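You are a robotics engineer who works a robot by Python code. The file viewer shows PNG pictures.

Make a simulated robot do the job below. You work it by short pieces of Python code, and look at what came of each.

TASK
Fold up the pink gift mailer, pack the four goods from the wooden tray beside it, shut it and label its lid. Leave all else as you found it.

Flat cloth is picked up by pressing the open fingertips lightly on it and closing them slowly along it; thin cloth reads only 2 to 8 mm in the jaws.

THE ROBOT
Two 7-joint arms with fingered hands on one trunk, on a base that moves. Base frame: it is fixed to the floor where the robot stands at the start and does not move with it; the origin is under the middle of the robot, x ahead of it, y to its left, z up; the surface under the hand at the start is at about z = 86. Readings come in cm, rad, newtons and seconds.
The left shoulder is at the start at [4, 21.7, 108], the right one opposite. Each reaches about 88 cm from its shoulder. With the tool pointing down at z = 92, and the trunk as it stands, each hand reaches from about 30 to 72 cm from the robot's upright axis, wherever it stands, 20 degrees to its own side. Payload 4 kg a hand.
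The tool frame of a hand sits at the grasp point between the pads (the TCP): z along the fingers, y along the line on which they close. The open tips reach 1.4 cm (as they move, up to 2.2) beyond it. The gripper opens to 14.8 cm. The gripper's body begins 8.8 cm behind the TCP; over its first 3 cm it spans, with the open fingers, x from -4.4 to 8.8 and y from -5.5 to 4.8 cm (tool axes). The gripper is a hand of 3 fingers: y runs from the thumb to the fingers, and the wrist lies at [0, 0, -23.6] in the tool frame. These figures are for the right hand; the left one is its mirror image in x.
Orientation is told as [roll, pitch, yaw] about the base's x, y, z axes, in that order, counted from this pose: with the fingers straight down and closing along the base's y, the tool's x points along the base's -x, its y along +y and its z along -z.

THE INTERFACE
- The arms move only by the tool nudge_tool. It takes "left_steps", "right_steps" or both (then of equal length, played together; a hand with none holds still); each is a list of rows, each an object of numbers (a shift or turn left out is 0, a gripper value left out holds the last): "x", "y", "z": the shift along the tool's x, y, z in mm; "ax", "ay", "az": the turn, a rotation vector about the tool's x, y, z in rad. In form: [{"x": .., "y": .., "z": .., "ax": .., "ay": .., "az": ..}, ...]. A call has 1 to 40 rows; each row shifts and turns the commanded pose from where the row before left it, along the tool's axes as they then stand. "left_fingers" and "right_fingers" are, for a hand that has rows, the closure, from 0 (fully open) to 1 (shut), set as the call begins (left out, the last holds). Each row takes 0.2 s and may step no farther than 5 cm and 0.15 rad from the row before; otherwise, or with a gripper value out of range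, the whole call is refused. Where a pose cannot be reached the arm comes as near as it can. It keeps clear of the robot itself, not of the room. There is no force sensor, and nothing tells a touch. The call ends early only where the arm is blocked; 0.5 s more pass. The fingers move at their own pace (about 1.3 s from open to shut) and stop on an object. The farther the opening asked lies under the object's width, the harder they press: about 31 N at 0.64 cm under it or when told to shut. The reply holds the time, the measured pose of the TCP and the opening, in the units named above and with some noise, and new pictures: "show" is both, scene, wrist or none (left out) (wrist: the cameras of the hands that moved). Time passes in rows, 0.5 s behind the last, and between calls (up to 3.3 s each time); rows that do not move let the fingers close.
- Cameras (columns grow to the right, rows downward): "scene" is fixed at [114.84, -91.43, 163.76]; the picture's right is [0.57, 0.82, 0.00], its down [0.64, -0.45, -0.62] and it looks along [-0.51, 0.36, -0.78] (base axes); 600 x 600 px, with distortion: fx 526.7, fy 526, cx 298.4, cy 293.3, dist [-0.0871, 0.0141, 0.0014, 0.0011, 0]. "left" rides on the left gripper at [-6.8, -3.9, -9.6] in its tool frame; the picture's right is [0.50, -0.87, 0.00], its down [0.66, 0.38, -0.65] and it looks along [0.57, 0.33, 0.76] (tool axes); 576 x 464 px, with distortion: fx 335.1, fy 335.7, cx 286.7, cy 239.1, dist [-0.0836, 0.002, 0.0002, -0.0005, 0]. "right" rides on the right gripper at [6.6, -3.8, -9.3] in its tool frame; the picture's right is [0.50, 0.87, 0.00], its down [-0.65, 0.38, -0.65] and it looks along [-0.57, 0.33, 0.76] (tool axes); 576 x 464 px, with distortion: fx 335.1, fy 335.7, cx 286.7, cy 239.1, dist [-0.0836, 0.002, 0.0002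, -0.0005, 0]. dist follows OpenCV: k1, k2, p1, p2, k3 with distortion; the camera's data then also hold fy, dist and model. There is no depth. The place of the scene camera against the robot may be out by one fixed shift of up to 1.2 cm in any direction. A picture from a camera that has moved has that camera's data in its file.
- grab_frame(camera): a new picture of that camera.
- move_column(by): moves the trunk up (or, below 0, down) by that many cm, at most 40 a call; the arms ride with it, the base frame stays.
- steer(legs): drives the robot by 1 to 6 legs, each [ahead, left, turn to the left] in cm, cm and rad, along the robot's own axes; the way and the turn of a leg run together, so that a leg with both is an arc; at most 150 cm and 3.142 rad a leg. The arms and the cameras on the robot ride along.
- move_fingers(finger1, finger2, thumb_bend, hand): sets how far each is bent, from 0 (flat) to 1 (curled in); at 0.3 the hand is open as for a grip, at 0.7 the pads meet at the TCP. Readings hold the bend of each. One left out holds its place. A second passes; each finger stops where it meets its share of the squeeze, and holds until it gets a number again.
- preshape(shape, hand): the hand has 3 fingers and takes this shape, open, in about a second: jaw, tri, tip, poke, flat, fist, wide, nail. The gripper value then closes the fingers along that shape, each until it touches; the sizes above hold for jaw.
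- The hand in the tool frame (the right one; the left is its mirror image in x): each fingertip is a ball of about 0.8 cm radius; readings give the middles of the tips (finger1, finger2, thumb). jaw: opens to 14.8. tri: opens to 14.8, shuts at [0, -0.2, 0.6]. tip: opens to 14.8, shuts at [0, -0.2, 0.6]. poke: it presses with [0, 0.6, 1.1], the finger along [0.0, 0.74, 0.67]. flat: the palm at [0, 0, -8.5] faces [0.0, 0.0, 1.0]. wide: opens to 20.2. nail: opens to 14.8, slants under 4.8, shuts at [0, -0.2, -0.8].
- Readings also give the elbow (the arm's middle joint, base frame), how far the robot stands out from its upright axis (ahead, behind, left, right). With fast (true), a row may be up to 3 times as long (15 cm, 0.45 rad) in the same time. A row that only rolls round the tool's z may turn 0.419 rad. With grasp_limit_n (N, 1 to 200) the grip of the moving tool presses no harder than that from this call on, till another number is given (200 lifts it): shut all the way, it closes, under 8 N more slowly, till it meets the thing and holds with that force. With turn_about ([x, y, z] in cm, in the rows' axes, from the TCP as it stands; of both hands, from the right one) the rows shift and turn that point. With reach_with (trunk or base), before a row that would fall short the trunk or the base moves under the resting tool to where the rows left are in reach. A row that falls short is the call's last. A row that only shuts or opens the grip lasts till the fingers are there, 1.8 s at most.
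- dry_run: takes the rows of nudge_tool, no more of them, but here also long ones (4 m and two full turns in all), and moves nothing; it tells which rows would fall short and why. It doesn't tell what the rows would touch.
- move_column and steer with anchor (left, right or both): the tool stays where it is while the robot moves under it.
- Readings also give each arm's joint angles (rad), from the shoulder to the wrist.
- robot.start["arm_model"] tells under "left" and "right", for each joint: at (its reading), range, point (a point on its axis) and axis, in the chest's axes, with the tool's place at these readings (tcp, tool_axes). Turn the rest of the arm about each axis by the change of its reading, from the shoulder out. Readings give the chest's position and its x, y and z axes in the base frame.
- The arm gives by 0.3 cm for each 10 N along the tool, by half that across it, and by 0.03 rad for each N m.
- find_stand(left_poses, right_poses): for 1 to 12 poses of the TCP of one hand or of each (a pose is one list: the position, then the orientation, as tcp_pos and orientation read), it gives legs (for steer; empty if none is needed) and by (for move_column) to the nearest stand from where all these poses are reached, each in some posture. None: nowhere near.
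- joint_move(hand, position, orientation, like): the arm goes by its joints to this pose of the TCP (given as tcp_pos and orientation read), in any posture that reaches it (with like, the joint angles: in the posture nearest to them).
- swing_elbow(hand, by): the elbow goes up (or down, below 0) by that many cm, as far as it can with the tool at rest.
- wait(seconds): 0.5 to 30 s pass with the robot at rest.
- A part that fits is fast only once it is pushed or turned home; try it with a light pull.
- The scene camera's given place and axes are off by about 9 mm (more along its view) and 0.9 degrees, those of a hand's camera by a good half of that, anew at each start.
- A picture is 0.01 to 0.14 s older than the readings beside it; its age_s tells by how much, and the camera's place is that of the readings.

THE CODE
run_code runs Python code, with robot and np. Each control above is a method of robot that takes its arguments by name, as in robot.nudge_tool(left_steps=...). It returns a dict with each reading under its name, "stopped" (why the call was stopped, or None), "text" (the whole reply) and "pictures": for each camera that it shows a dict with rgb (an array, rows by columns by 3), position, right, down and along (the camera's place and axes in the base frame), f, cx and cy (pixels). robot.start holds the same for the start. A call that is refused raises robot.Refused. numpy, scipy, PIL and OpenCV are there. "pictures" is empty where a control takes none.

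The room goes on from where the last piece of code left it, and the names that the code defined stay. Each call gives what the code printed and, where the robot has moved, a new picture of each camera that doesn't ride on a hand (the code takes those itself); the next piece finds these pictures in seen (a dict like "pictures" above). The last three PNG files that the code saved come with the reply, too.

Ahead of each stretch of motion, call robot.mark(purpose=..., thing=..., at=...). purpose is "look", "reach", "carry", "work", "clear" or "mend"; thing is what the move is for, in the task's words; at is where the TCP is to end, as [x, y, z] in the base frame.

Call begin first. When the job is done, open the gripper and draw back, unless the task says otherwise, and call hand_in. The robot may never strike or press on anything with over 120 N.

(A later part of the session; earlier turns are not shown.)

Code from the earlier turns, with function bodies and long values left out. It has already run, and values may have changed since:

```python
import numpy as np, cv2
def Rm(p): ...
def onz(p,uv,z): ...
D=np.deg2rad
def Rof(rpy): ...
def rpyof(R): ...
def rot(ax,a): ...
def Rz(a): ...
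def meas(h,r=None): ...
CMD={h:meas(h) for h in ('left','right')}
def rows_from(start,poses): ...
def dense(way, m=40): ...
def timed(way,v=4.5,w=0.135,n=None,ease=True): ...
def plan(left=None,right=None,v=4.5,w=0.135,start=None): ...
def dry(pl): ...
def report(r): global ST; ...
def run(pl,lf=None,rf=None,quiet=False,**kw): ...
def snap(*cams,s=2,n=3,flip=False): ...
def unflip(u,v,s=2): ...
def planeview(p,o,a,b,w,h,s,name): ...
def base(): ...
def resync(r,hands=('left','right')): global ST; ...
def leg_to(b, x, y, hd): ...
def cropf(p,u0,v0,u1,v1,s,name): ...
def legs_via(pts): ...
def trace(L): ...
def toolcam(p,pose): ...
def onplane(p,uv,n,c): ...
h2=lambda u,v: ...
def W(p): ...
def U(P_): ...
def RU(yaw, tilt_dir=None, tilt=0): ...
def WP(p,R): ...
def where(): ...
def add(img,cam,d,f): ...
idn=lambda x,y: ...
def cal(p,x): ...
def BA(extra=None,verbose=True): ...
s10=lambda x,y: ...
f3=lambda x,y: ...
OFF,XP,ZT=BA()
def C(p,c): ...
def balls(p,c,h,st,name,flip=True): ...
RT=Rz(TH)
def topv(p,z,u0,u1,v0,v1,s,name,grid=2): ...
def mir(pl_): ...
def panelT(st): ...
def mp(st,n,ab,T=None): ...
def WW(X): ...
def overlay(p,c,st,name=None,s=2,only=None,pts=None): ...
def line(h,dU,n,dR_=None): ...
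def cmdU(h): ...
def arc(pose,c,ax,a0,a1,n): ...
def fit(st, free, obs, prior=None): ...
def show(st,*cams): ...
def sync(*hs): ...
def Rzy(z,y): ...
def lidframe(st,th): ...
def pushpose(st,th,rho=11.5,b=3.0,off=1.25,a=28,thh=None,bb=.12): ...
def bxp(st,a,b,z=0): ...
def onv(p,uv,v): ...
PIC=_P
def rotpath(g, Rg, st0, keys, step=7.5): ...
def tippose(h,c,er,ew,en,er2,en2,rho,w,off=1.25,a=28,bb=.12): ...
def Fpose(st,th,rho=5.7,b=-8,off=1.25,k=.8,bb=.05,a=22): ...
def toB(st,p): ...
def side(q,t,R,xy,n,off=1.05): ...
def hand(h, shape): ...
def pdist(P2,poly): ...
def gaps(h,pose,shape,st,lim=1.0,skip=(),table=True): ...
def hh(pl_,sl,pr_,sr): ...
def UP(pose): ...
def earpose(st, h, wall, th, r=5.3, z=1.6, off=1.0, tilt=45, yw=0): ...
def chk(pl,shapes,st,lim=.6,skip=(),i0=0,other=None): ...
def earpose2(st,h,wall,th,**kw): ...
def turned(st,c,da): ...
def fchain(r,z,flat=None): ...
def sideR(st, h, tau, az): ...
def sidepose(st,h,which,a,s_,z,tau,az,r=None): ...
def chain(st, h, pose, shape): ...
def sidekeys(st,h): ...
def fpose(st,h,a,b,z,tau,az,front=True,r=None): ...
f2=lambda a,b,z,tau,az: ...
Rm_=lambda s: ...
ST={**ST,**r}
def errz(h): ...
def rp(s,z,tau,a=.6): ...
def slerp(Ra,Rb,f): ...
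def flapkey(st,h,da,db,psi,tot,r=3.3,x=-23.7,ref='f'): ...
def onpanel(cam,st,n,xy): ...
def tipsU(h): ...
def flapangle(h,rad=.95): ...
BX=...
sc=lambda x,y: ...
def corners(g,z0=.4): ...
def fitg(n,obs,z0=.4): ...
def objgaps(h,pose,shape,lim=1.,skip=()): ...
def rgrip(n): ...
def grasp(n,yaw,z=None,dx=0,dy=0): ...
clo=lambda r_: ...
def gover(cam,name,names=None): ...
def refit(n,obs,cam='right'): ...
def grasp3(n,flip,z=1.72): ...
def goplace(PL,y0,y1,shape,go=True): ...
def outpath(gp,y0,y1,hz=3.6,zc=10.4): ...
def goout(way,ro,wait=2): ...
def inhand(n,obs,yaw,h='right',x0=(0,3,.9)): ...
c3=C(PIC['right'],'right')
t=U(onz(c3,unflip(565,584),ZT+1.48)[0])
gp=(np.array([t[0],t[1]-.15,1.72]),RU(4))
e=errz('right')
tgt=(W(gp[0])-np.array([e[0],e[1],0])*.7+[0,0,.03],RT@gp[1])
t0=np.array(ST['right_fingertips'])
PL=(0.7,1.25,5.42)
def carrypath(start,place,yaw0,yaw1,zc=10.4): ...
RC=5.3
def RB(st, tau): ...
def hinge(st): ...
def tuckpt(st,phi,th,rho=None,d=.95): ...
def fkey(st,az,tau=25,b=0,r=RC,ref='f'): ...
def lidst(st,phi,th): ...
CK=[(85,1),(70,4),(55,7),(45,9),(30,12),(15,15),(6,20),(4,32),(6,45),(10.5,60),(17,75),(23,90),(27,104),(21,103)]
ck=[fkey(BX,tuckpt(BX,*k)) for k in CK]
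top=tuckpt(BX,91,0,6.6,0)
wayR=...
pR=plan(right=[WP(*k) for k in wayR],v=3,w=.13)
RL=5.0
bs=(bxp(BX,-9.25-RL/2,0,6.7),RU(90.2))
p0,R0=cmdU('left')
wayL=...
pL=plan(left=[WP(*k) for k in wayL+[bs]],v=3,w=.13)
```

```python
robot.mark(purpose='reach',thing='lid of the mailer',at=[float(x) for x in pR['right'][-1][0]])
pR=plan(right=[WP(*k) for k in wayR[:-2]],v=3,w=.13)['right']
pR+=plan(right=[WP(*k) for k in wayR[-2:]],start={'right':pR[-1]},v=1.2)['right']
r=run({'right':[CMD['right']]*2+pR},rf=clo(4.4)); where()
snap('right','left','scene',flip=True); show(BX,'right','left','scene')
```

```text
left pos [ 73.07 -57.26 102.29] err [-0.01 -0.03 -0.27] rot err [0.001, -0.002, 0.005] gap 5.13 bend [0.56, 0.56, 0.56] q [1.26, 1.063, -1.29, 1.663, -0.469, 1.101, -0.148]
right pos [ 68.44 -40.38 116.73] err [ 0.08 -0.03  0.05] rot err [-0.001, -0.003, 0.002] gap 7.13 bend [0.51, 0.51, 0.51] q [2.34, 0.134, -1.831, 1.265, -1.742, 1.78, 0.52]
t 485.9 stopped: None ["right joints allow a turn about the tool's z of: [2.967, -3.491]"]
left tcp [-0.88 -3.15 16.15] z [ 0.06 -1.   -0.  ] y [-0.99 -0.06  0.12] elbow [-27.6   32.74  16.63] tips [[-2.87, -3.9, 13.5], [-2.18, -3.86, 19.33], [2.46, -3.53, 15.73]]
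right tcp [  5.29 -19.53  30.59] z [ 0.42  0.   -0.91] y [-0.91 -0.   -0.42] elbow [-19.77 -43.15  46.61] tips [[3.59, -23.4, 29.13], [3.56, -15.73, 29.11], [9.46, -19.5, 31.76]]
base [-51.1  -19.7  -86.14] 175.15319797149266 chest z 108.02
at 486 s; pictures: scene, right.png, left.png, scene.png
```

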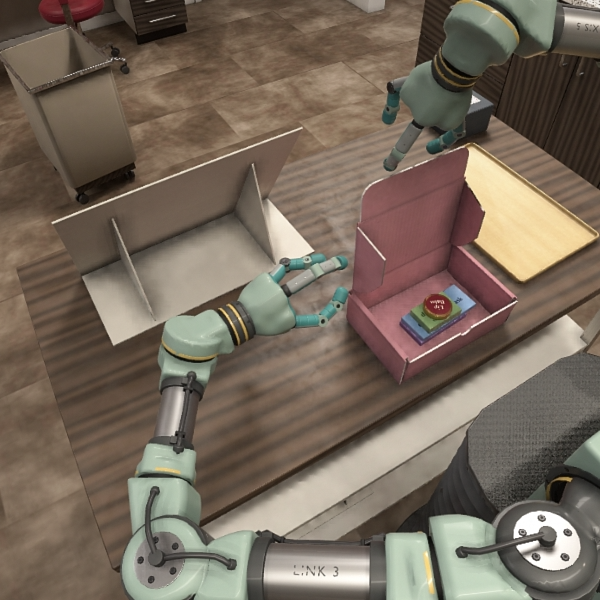

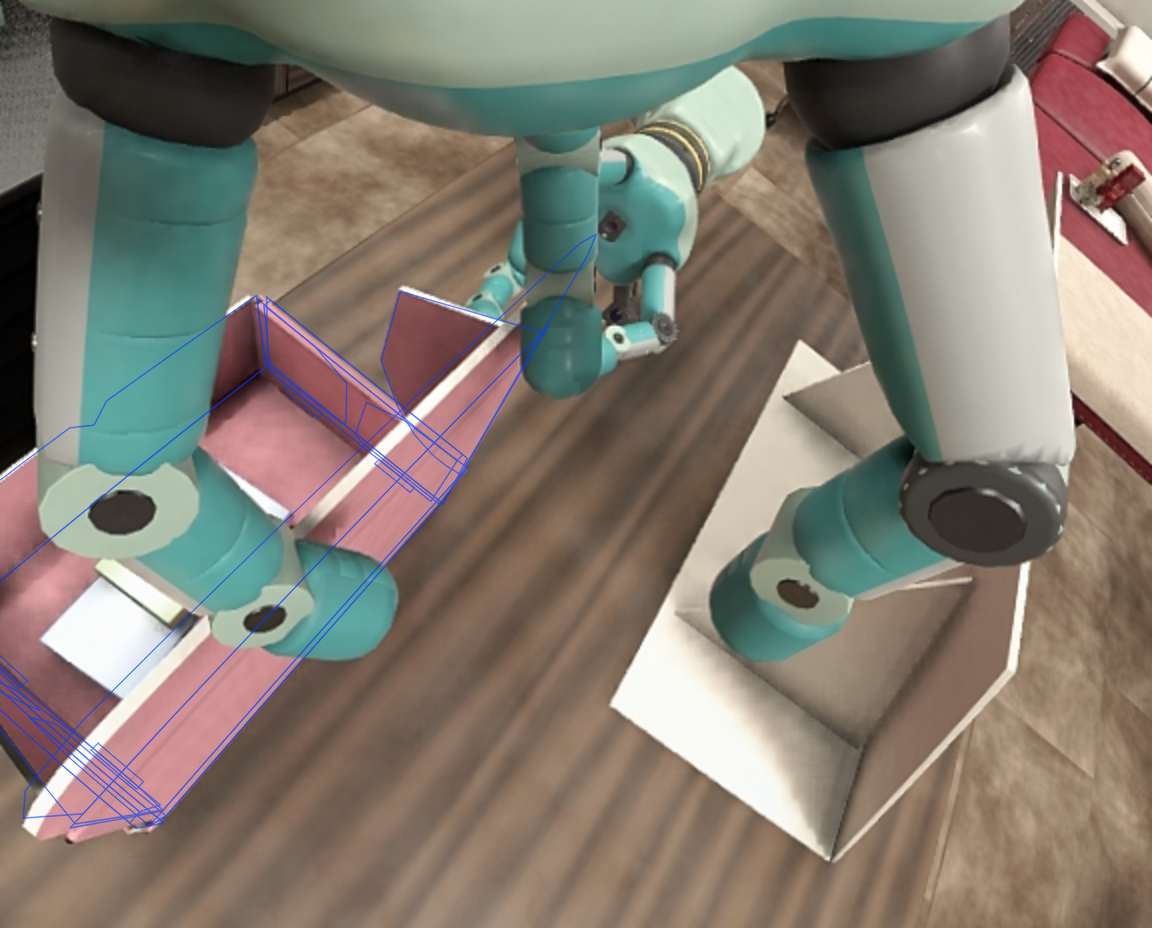

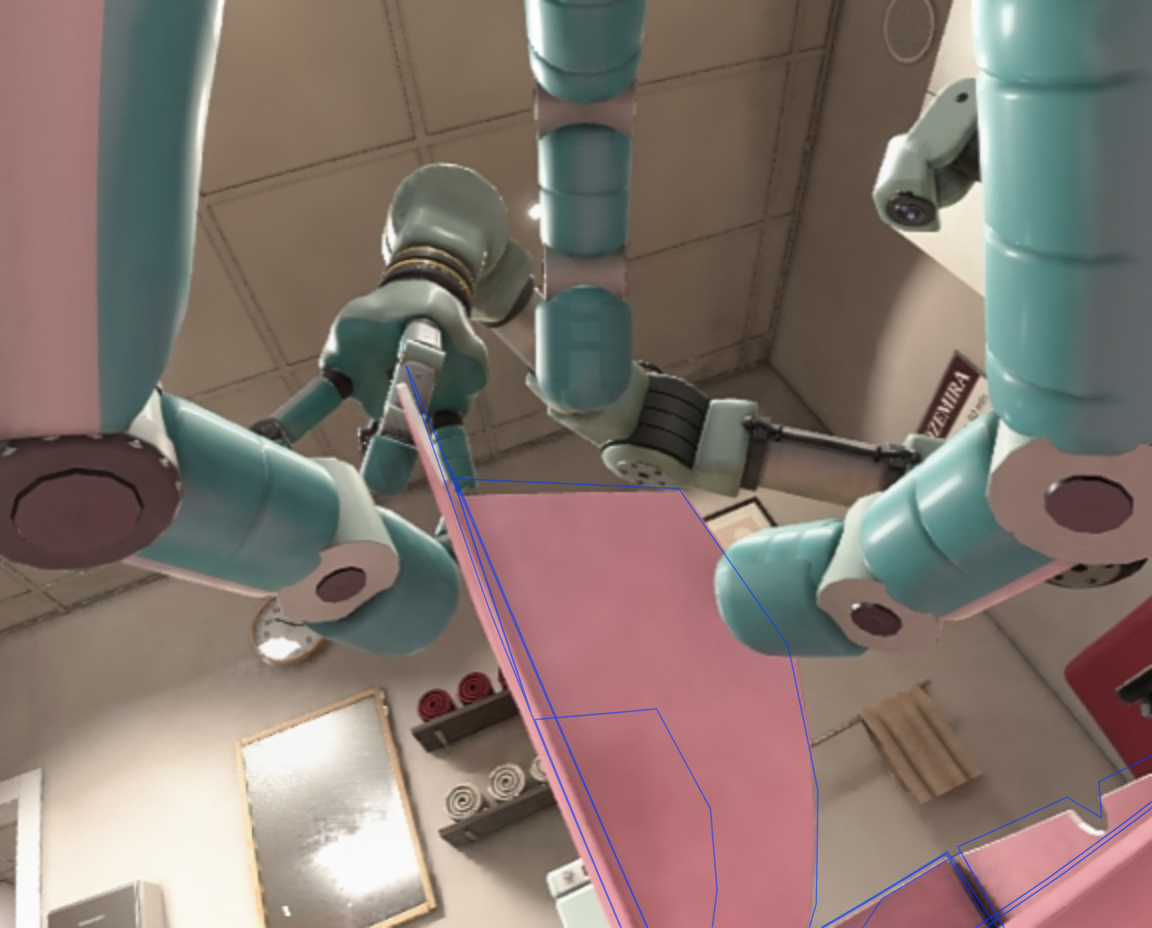

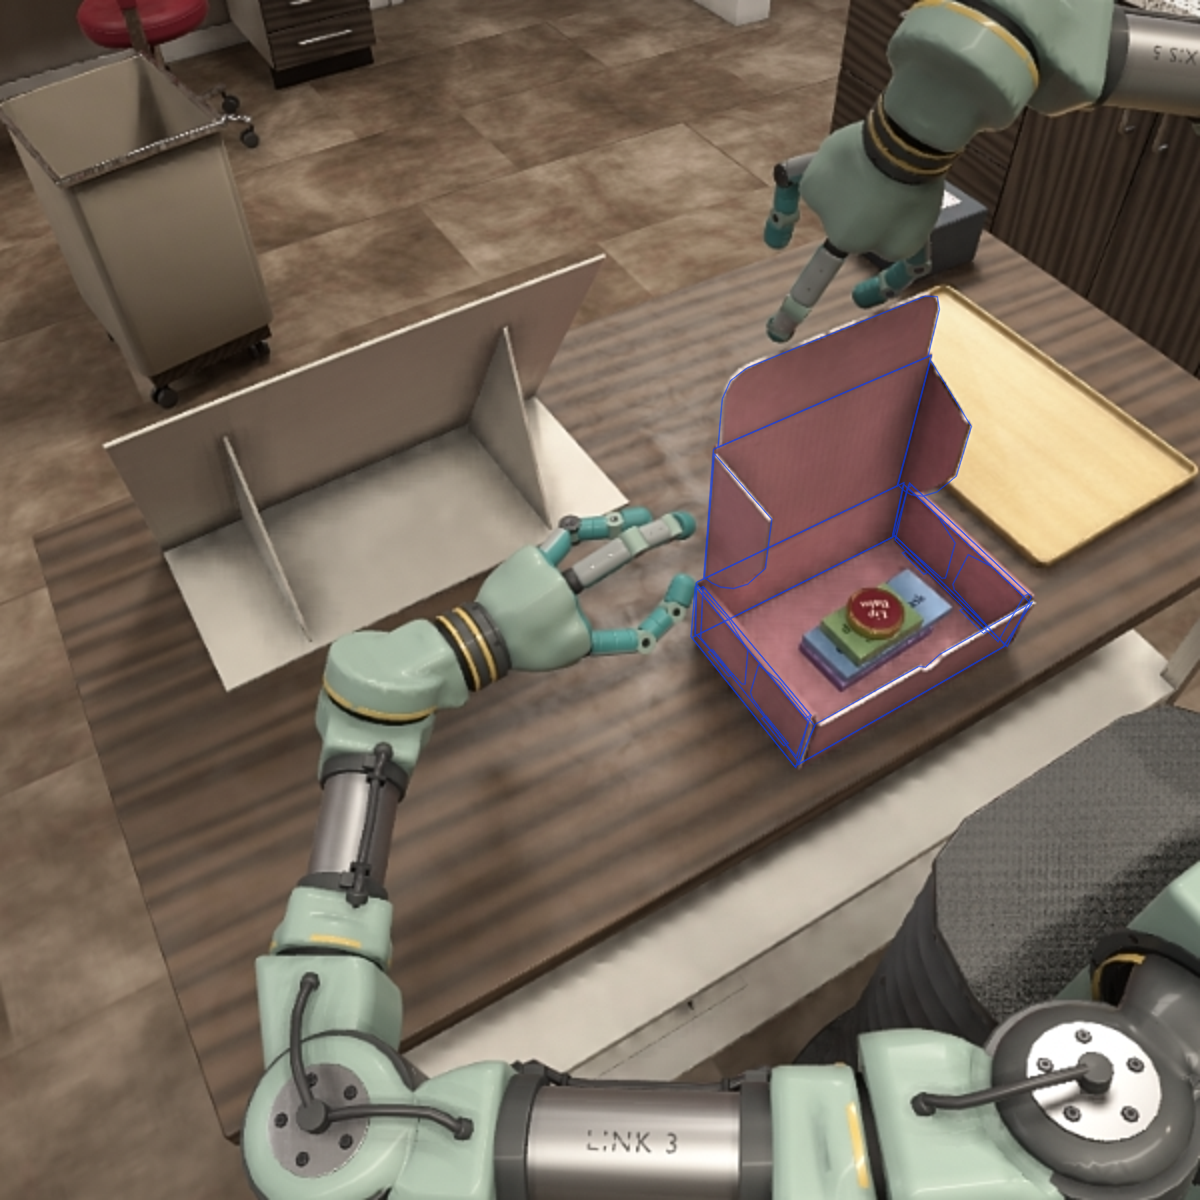

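```python
def tuckpt(st,phi,th,rho=None,d=.95):
    if rho is None: rho=6.35-.0166*max(0,90-phi+th-20)
    t=D(phi-th); return hinge(st)+14.95*np.array([np.cos(D(phi)),np.sin(D(phi))])+rho*np.array([np.cos(t),np.sin(t)])+d*np.array([-np.sin(t),np.cos(t)])
k1=[fkey(BX,tuckpt(BX,*k)) for k in [(91,0),(85,1),(77,2.5),(70,4),(62,5.5),(55,7),(45,9)]]
pl=plan(right=[WP(*k) for k in k1],left=[WP(*k) for k in wayL[:2]],v=1.5,w=.11); print(len(pl['right']))
robot.mark(purpose='work',thing='lid of the mailer',at=[float(x) for x in pl['right'][-1][0]])
r=run(pl,rf=clo(RC),lf=clo(RL)); print(toB(BX,tipsU('right')).round(2))
snap('right','left','scene',flip=True); show(lidst(BX,45,9),'right','left','scene')
```

```text
14
left pos [ 65.13 -50.16  99.9 ] err [ 0.07 -0.06 -0.24] rot err [0.003, 0.004, 0.008] gap 8.32 bend [0.48, 0.48, 0.47] q [1.789, 0.637, -1.67, 1.309, -1.162, 1.384, 0.236]
right pos [ 85.44 -41.81 109.86] err [0.17 0.05 0.08] rot err [-0.002, -0.005, 0.003] gap 9.1 bend [0.46, 0.45, 0.46] q [2.405, 0.264, -1.658, 2.016, -1.737, 1.714, 1.187]
t 489.9 stopped: None ["left joints allow a turn about the tool's z of: [3.142, -3.142]", "right joints allow a turn about the tool's z of: [2.443, -4.189]"]
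[[ 6.66  4.73 22.04]
 [ 6.65 -4.66 22.12]
 [-0.59  0.06 25.39]]
at 490 s; pictures: scene, right.png, left.png, scene.png
```

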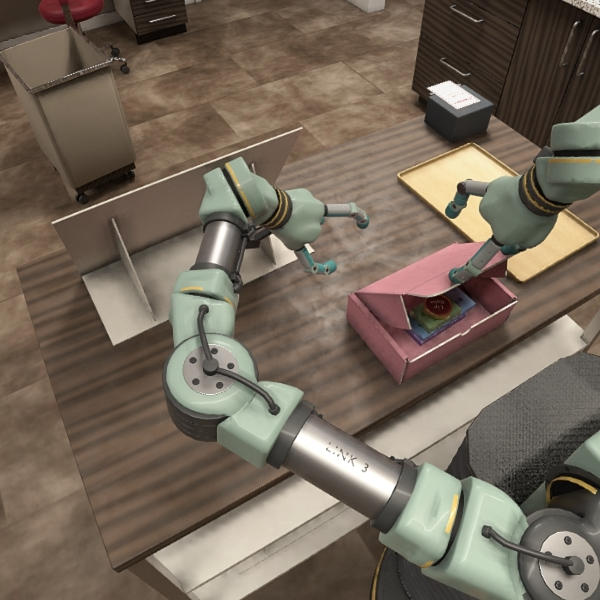

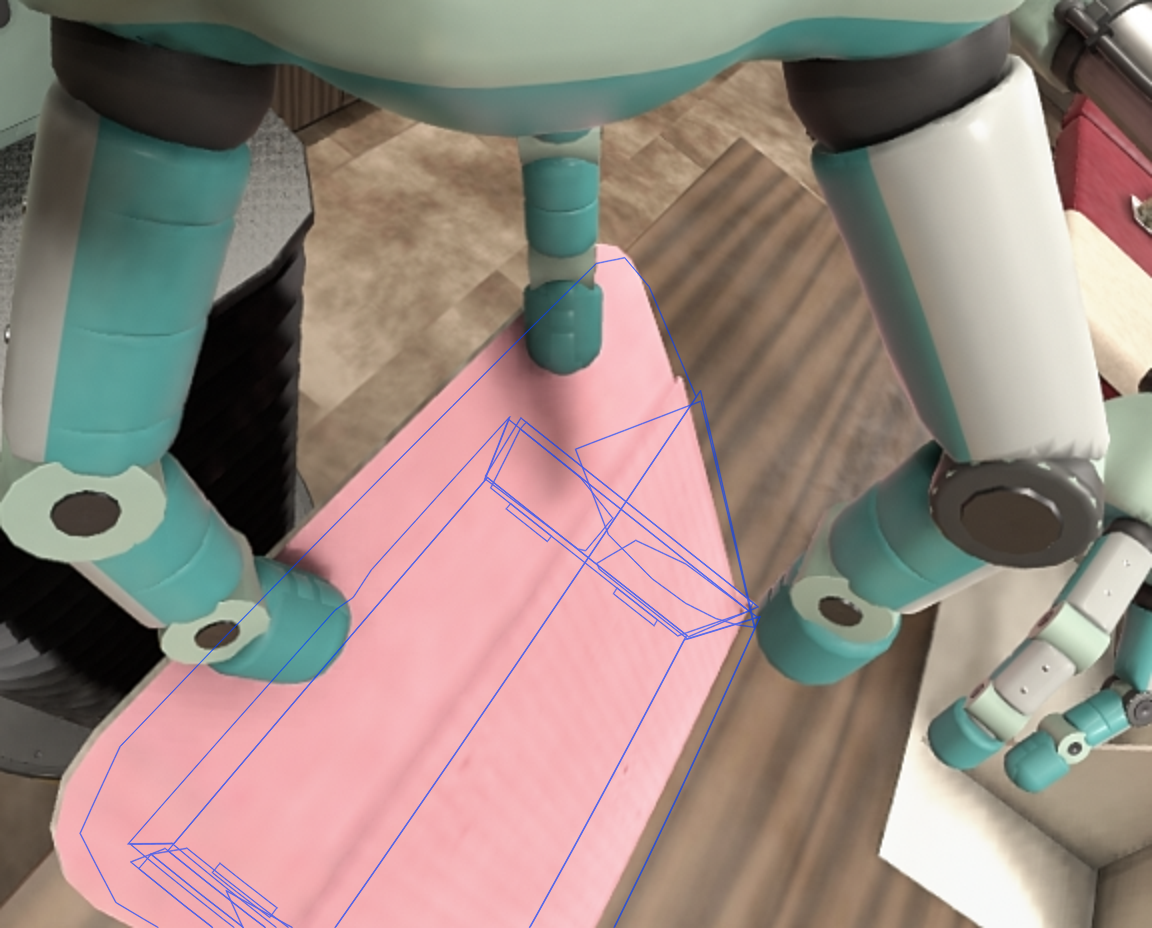

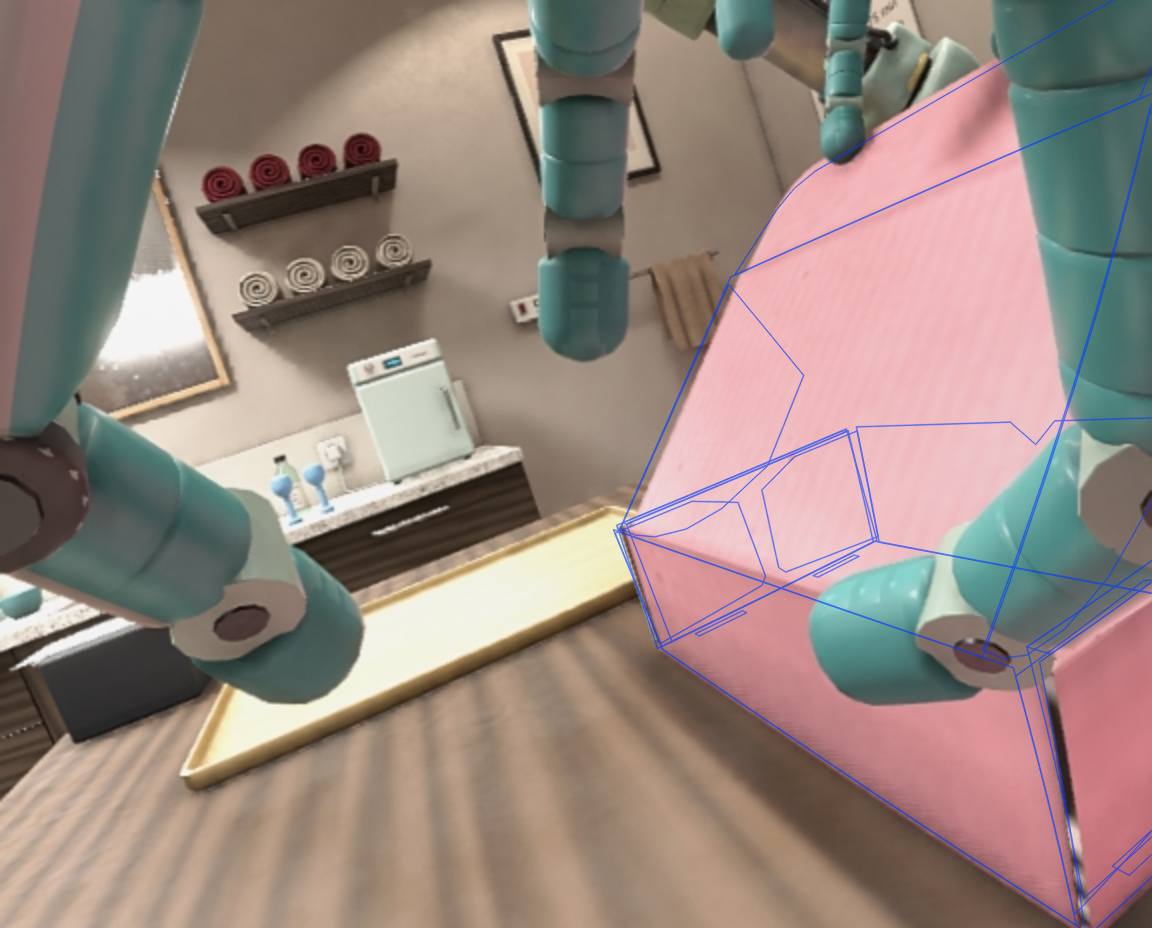

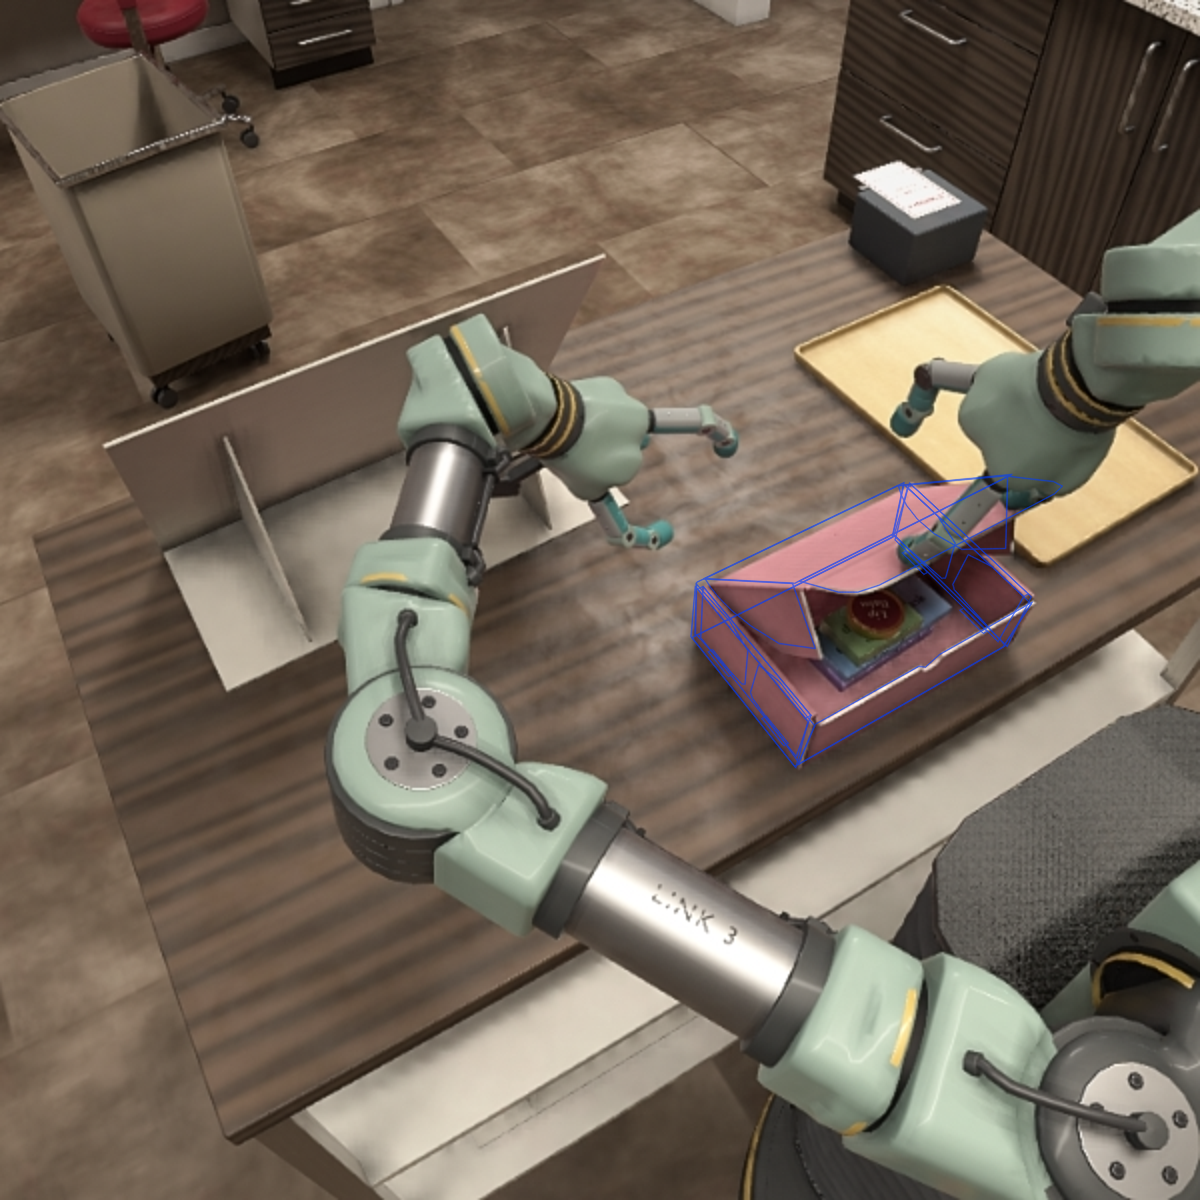

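```python
st=fit(lidst(BX,45,9),['B','lid','tuck','u'],[('right','lid',(-29.75,-10.75),(682,377)),('right','tuck',(-35.8,9.7),(52,828)),('scene','lid',(-29.75,-10.75),(801,586)),('scene','fM',(-26.9,-16.85),(821,657)),('left','B',(-14.8,11.5),(633,531)),('scene','F',(14.85,-11.5),(815,722)),('scene','F',(14.85,11.5),(1031,600)),('left','base',(-7.65,-11.85),(1085,927))],prior={'u':.1})
Rt,tt=panelT(st)['tuck']; print(((tipsU('right')-tt)@Rt).round(2)+[29.75,0,0]); print(180-st['B']-st['lid'])
show(st,'right','left','scene')
```

```text
{'B': (94.23, 1.63), 'lid': (40.02, 2.38), 'tuck': (0.56, 2.57), 'u': (-7.16, 0.08)}
res [1.  0.6 1.6 1.  3.4 0.7 0.7 2. ]
[[-5.3   4.73 -0.47]
 [-5.35 -4.66 -0.54]
 [-2.57  0.06 -7.98]]
45.7531118419458
at 490 s; pictures: right.png, left.png, scene.png
```

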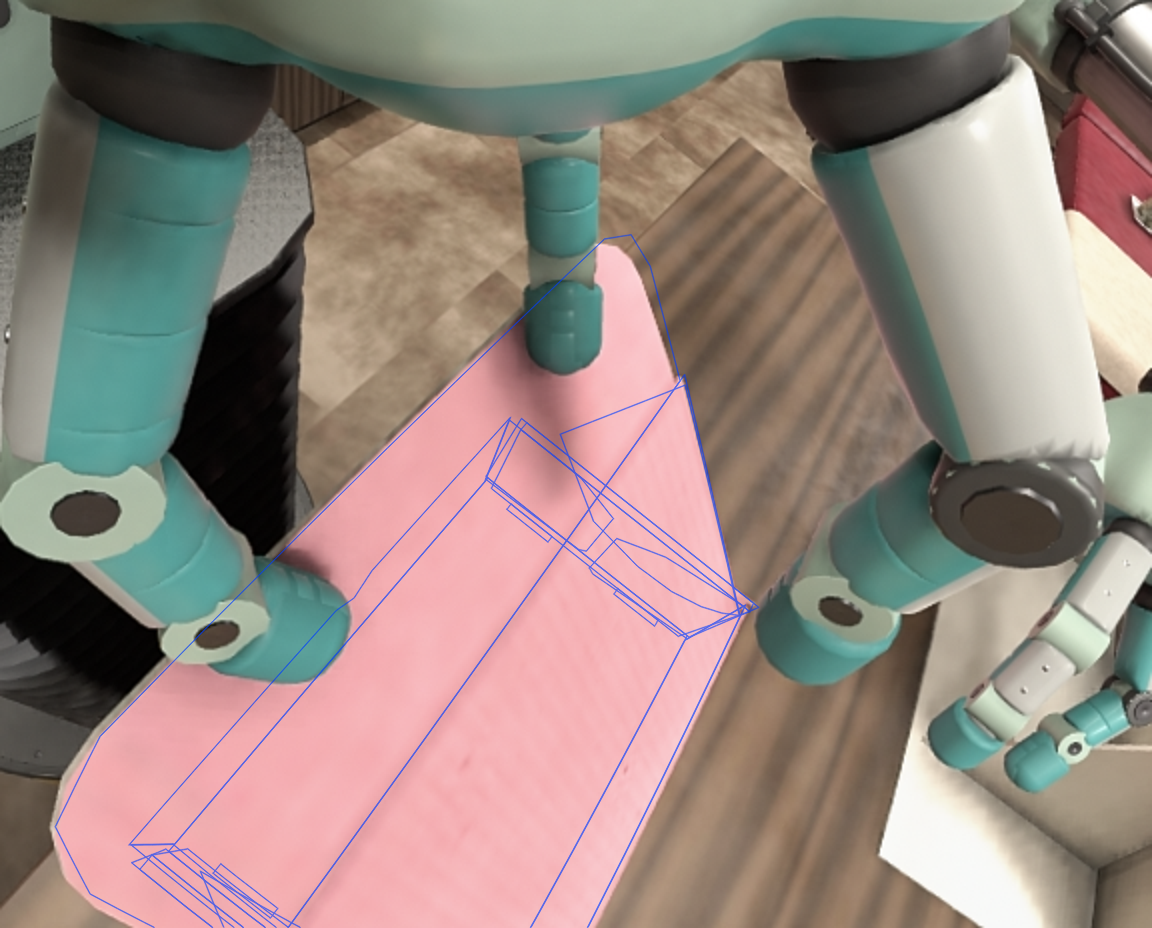

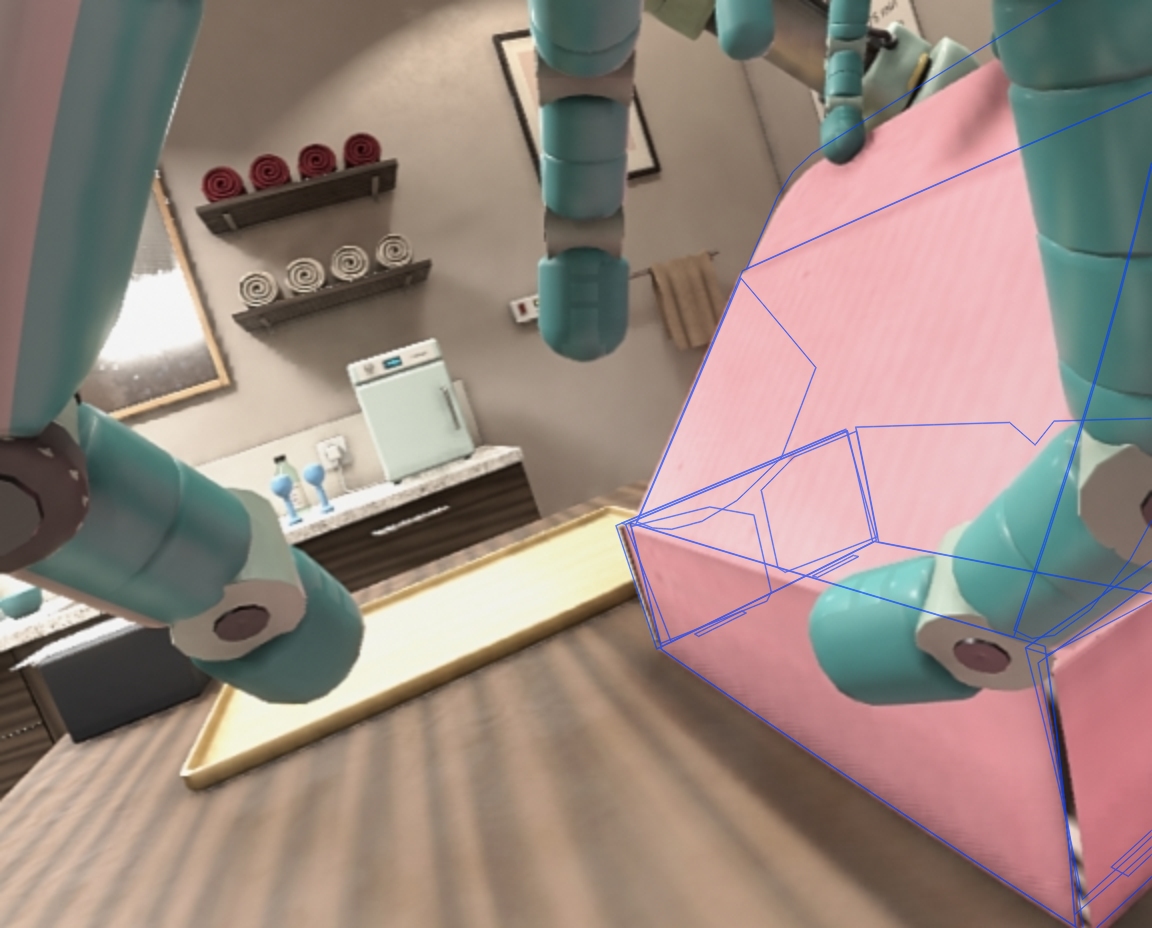

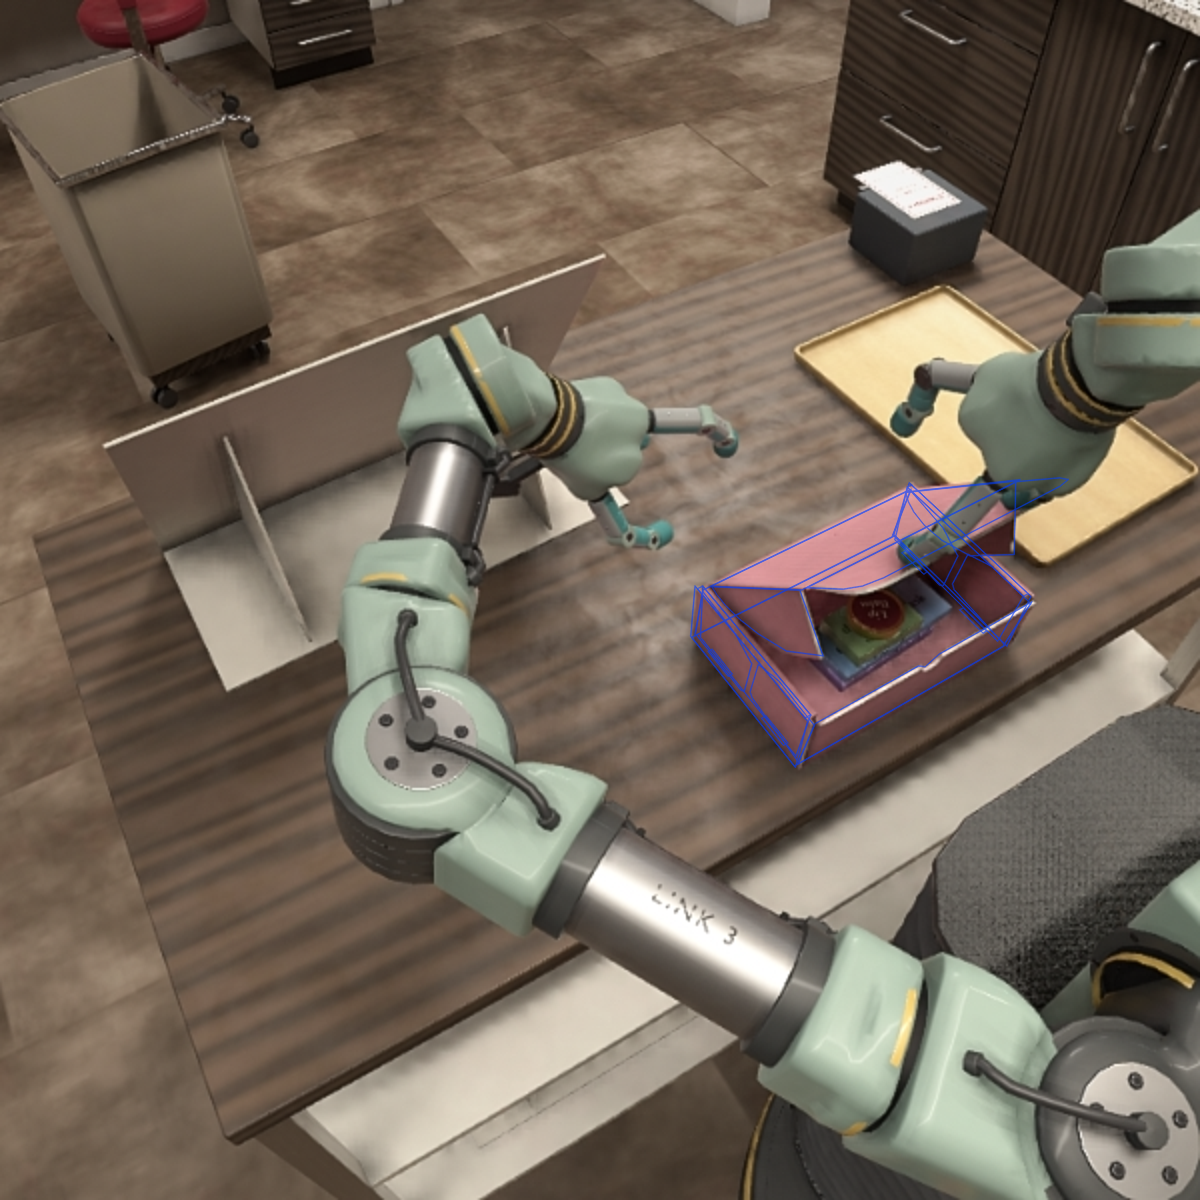

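```python
def ckey(phi,th,tau,B,extra=0):
    s={**BX,'B':B}; rho=5.45-.0166*((90-phi+th)-50-(tau-25))
    return fkey(BX,tuckpt(s,phi,th,rho,.9-extra),tau),rho
KK=[(38,8,25,91.5,0),(30,10,25,91.5,0),(22,12,26,91.5,0),(14,15,27,91.5,0.05),(7,20,29,91,.1),(4,32,31,90.5,.15),(5.5,45,33,90,.2),(10,60,35,89,.3),(16.5,75,37,88,.38),(23,90,39,87.5,.45),(27.5,104,40,87,.5)]
for k in KK:
    ps,rho=ckey(*k); s=lidst({**BX,'B':k[3]},k[0],k[1]); print(k,round(rho,2),toB(BX,ps[0])[0].round(1),{kk:v for kk,v in gaps('right',ps,(RC,)*3,s,.8).items() if kk[0]!='tuck'})
bs=(bxp(BX,-8.75-RL/2,0,6.9),RU(90.2))
pL=plan(left=[WP(*k) for k in [wayL[2],(bs[0]+[1.2,0,.3],bs[1])]],v=2.4,w=.12)['left']
pL+=plan(left=[WP(*bs)],start={'left':pL[-1]},v=.5)['left']
pR=plan(right=[WP(*ckey(*k)[0]) for k in KK[:5]],v=1.3,w=.1)['right']
pR+=plan(right=[WP(*ckey(*k)[0]) for k in KK[5:7]],start={'right':pR[-1]},v=.6,w=.1)['right']
print(len(pL),len(pR)); pL+=[pL[-1]]*(len(pR)-len(pL)); pl={'left':pL,'right':pR}
print(min(hh(UP(a),(RL,)*3,UP(b),(RC,)*3) for a,b in zip(pL,pR)))
f=dry(pl); f2=dry(plan(right=[WP(*ckey(*k)[0]) for k in KK]))
if f['text'].startswith('every') and f2['text'].startswith('every'):
    robot.mark(purpose='work',thing='tuck flap of the lid',at=[float(x) for x in pR[-1][0]])
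    r=run(pl); print(toB(BX,tipsU('right')).round(2),toB(BX,tipsU('left')).round(2))
    snap('right','left','scene',flip=True); show(lidst({**BX,'B':90},5.5,45),'right','left','scene')
```

```text
(38, 8, 25, 91.5, 0) 5.28 [ 6.3  0.  21.5] {}
(30, 10, 25, 91.5, 0) 5.12 [ 7.8 -0.  19. ] {}
(22, 12, 26, 91.5, 0) 4.97 [ 9.  -0.  16.3] {}
(14, 15, 27, 91.5, 0.05) 4.8 [ 9.8 -0.  13.4] {}
(7, 20, 29, 91, 0.1) 4.64 [10.   0.  10.6] {}
(4, 32, 31, 90.5, 0.15) 4.42 [ 9.6 -0.   8.8] {}
(5.5, 45, 33, 90, 0.2) 4.26 [ 9.1 -0.   8.5] {}
(10, 60, 35, 89, 0.3) 4.12 [8.2 0.  9.1] {('F', 'f1tip'): 0.7, ('F', 'f2tip'): 0.7}
(16.5, 75, 37, 88, 0.38) 4.01 [ 7.2 -0.  10.4] {('F', 'f1dist'): 0.75, ('F', 'f1tip'): 0.18, ('F', 'f2dist'): 0.75, ('F', 'f2tip'): 0.18}
(23, 90, 39, 87.5, 0.45) 3.91 [ 6.1 -0.  11.8] {}
(27.5, 104, 40, 87, 0.5) 3.77 [ 4.9  0.  12.7] {}
13 19
(11.15, 'body', 'thtip')
every row is in reach
left fingertips at the last pose, as now bent (base frame): [[71.8, -45.1, 92.3], [72.5, -36.5, 92.3], [64.7, -40.1, 92.3]]
right fingertips at the last pose, as now bent (base frame): [[92.4, -37.9, 92.6], [91.5, -47.2, 92.7], [85.3, -41.9, 97.0]]
every row is in reach
right fingertips at the last pose, as now bent (base frame): [[88.0, -37.5, 96.7], [87.1, -46.8, 96.7], [81.4, -41.6, 101.8]]
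left pos [ 69.77 -40.4   93.03] err [ 0.09  0.07 -0.01] rot err [-0.001, 0.0, 0.003] gap 8.33 bend [0.48, 0.48, 0.47] q [1.997, 0.068, -2.039, 1.257, -1.487, 1.581, 0.55]
right pos [ 90.42 -42.11  94.8 ] err [0.5  0.17 0.2 ] rot err [-0.003, -0.012, -0.0] gap 9.11 bend [0.45, 0.46, 0.46] q [2.225, 0.056, -1.792, 2.466, -2.176, 1.635, 1.927]
t 494.3 stopped: None ["left joints allow a turn about the tool's z of: [3.491, -2.443]", "right joints allow a turn about the tool's z of: [1.745, -4.363]"]
[[11.54  4.87  6.61]
 [11.54 -4.37  6.78]
 [ 4.66  0.22 11.  ]] [[ -8.63  -4.21   6.26]
 [ -8.74   4.4    6.25]
 [-16.18   0.02   6.33]]
at 494 s; pictures: scene, right.png, left.png, scene.png
```

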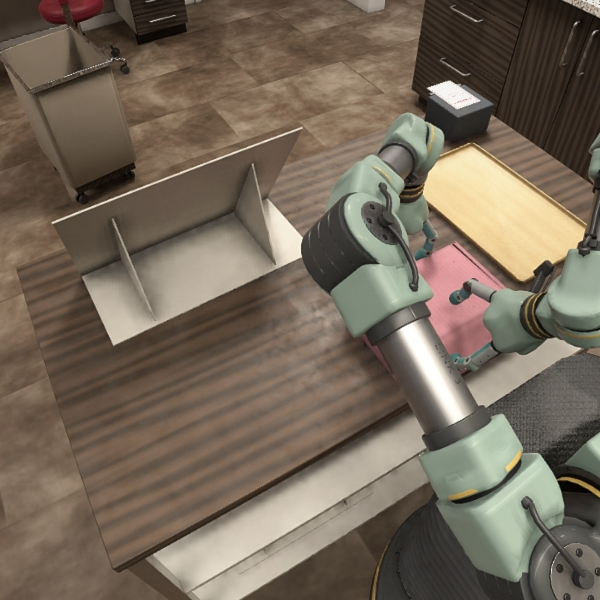

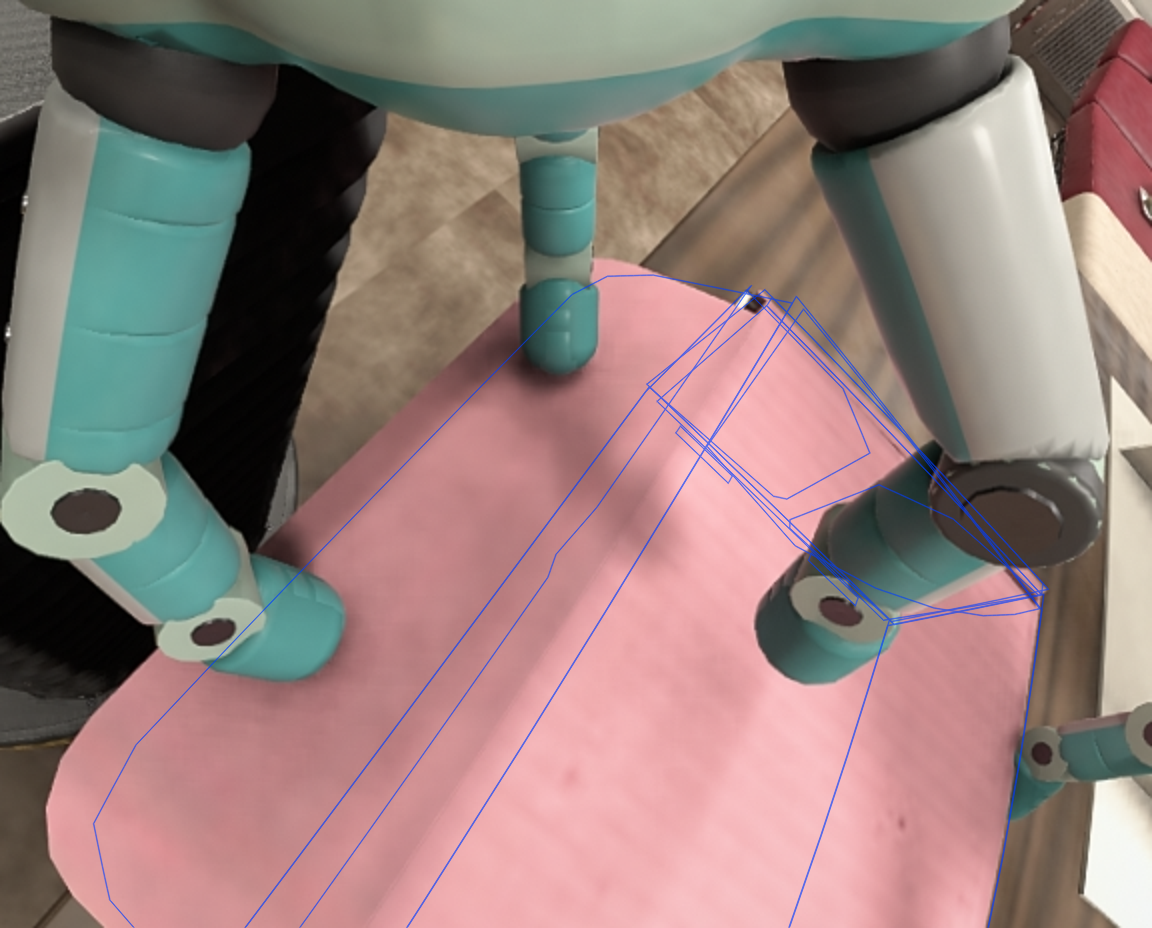

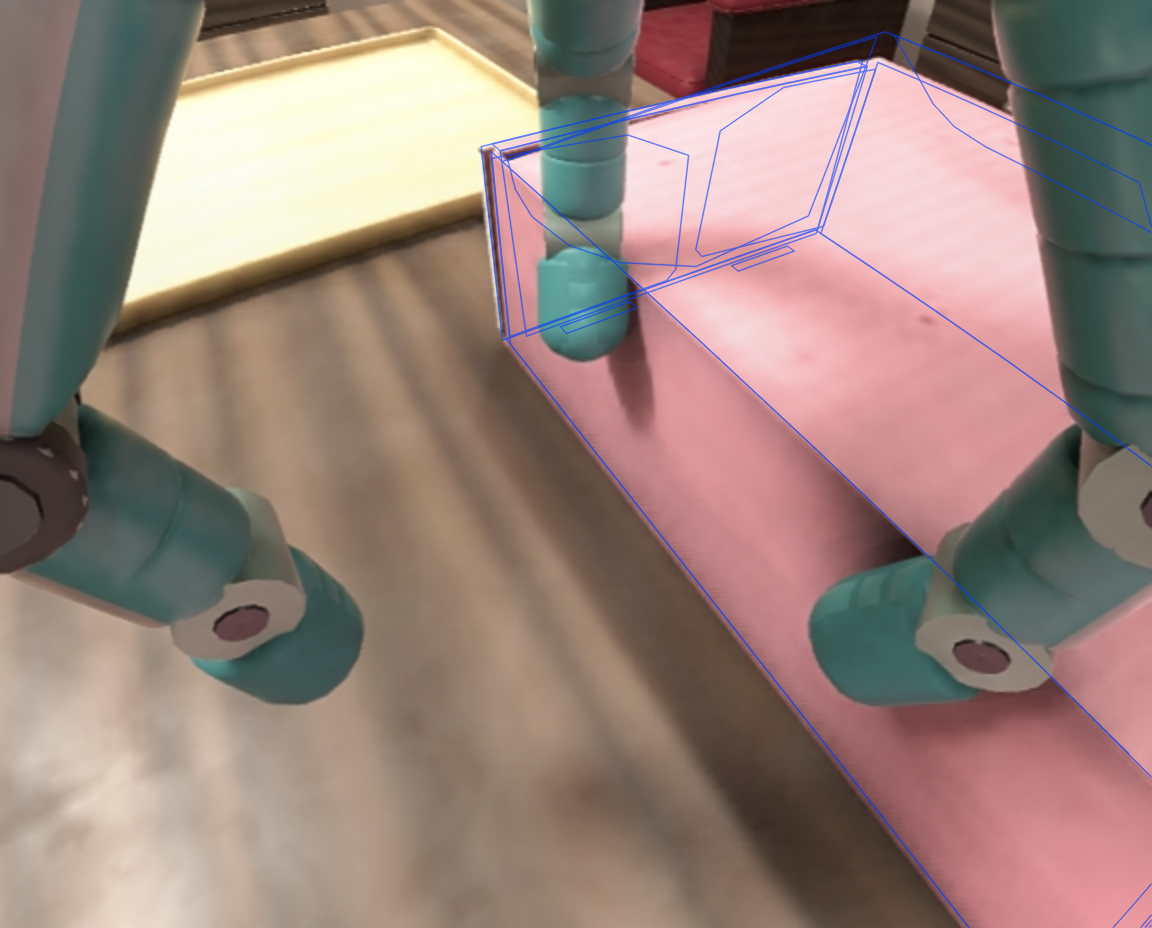

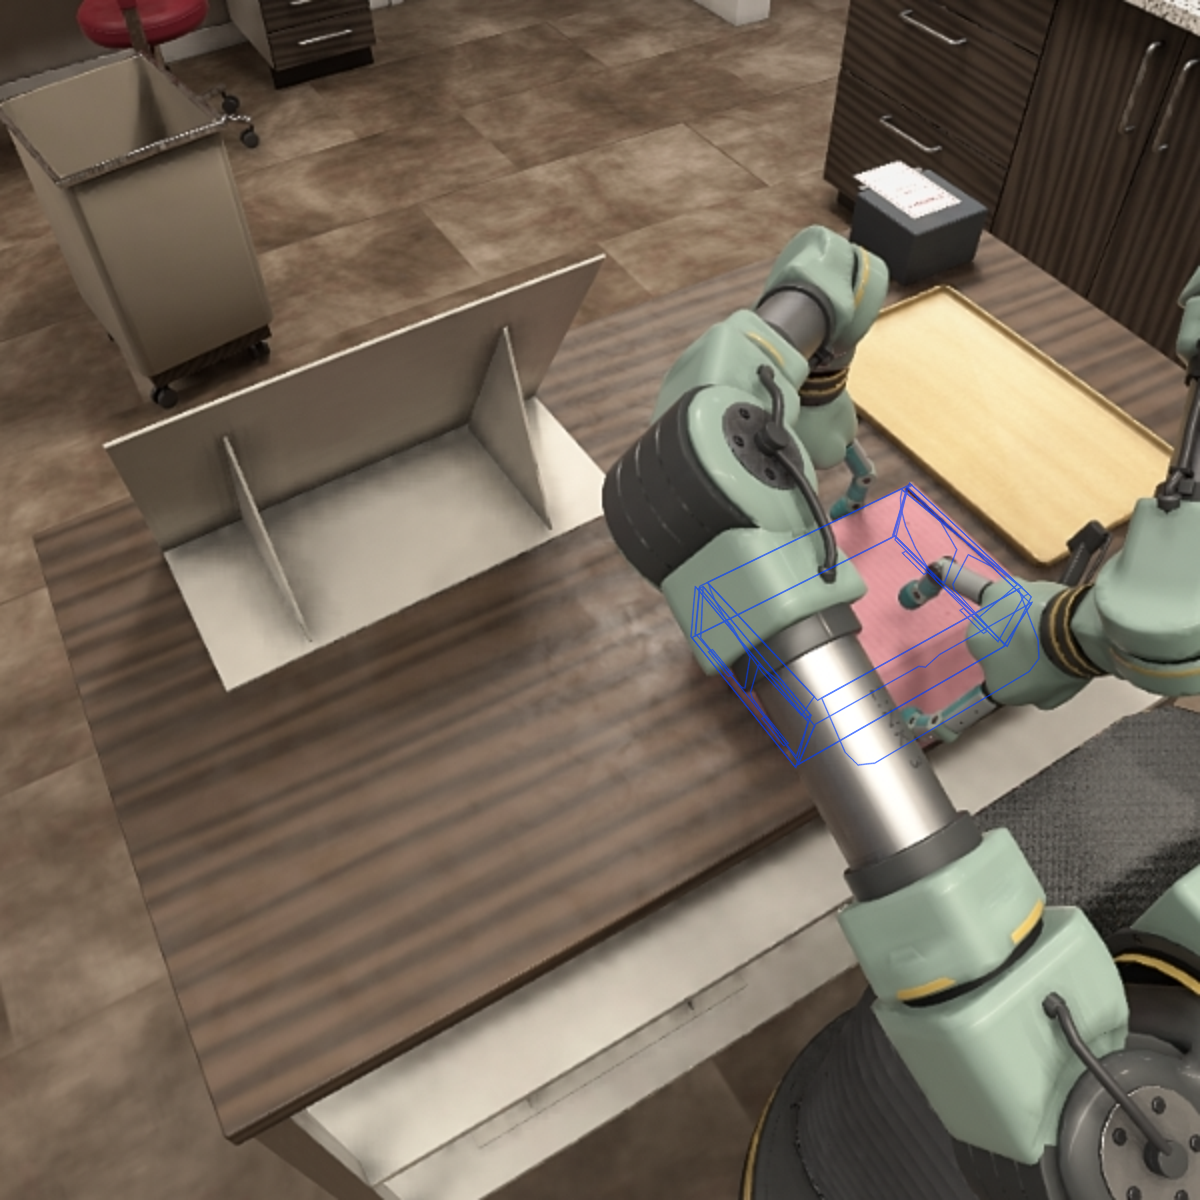

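```python
obs=[('right','tuck',(-35.8,9.7),(47,815)),('right','lid',(-29.75,-10.75),(765,305)),('right','F',(14.85,-11.5),(748,294)),('left','lid',(-29.75,10.75),(876,58)),('left','lid',(-14.8,10.75),(500,163)),('left','base',(-7.65,11.85),(503,340)),('right','tuck',(-35.8,-9.7),(598,259))]
st=fit(lidst({**BX,'B':91},2,28),['B','lid','tuck','u','F'],obs,prior={'u':.2,'F':5})
Rt,tt=panelT(st)['tuck']; print(((tipsU('right')-tt)@Rt).round(2)+[29.75,0,0]); print(180-st['B']-st['lid'])
print(toB(BX,mp(st,'lid',(-29.75,0))),toB(BX,mp(st,'F',(14.85,5))))
show(st,'right','left'); cropf(PIC['right'],660,240,860,380,5,'a.png')
```

```text
{'B': (90.34, 1.22), 'lid': (87.64, 1.26), 'tuck': (28.85, 2.17), 'u': (-7.11, 0.12), 'F': (85.14, 2.16)}
res [3.9 3.  2.2 0.5 0.4 0.3 1.2]
[[-4.36  4.87 -0.9 ]
 [-4.28 -4.37 -1.05]
 [ 3.75  0.22 -1.71]]
2.015436233146673
[[7.24 0.   7.78]] [[8.17 5.   7.27]]
at 494 s; pictures: right.png, left.png, a.png
```

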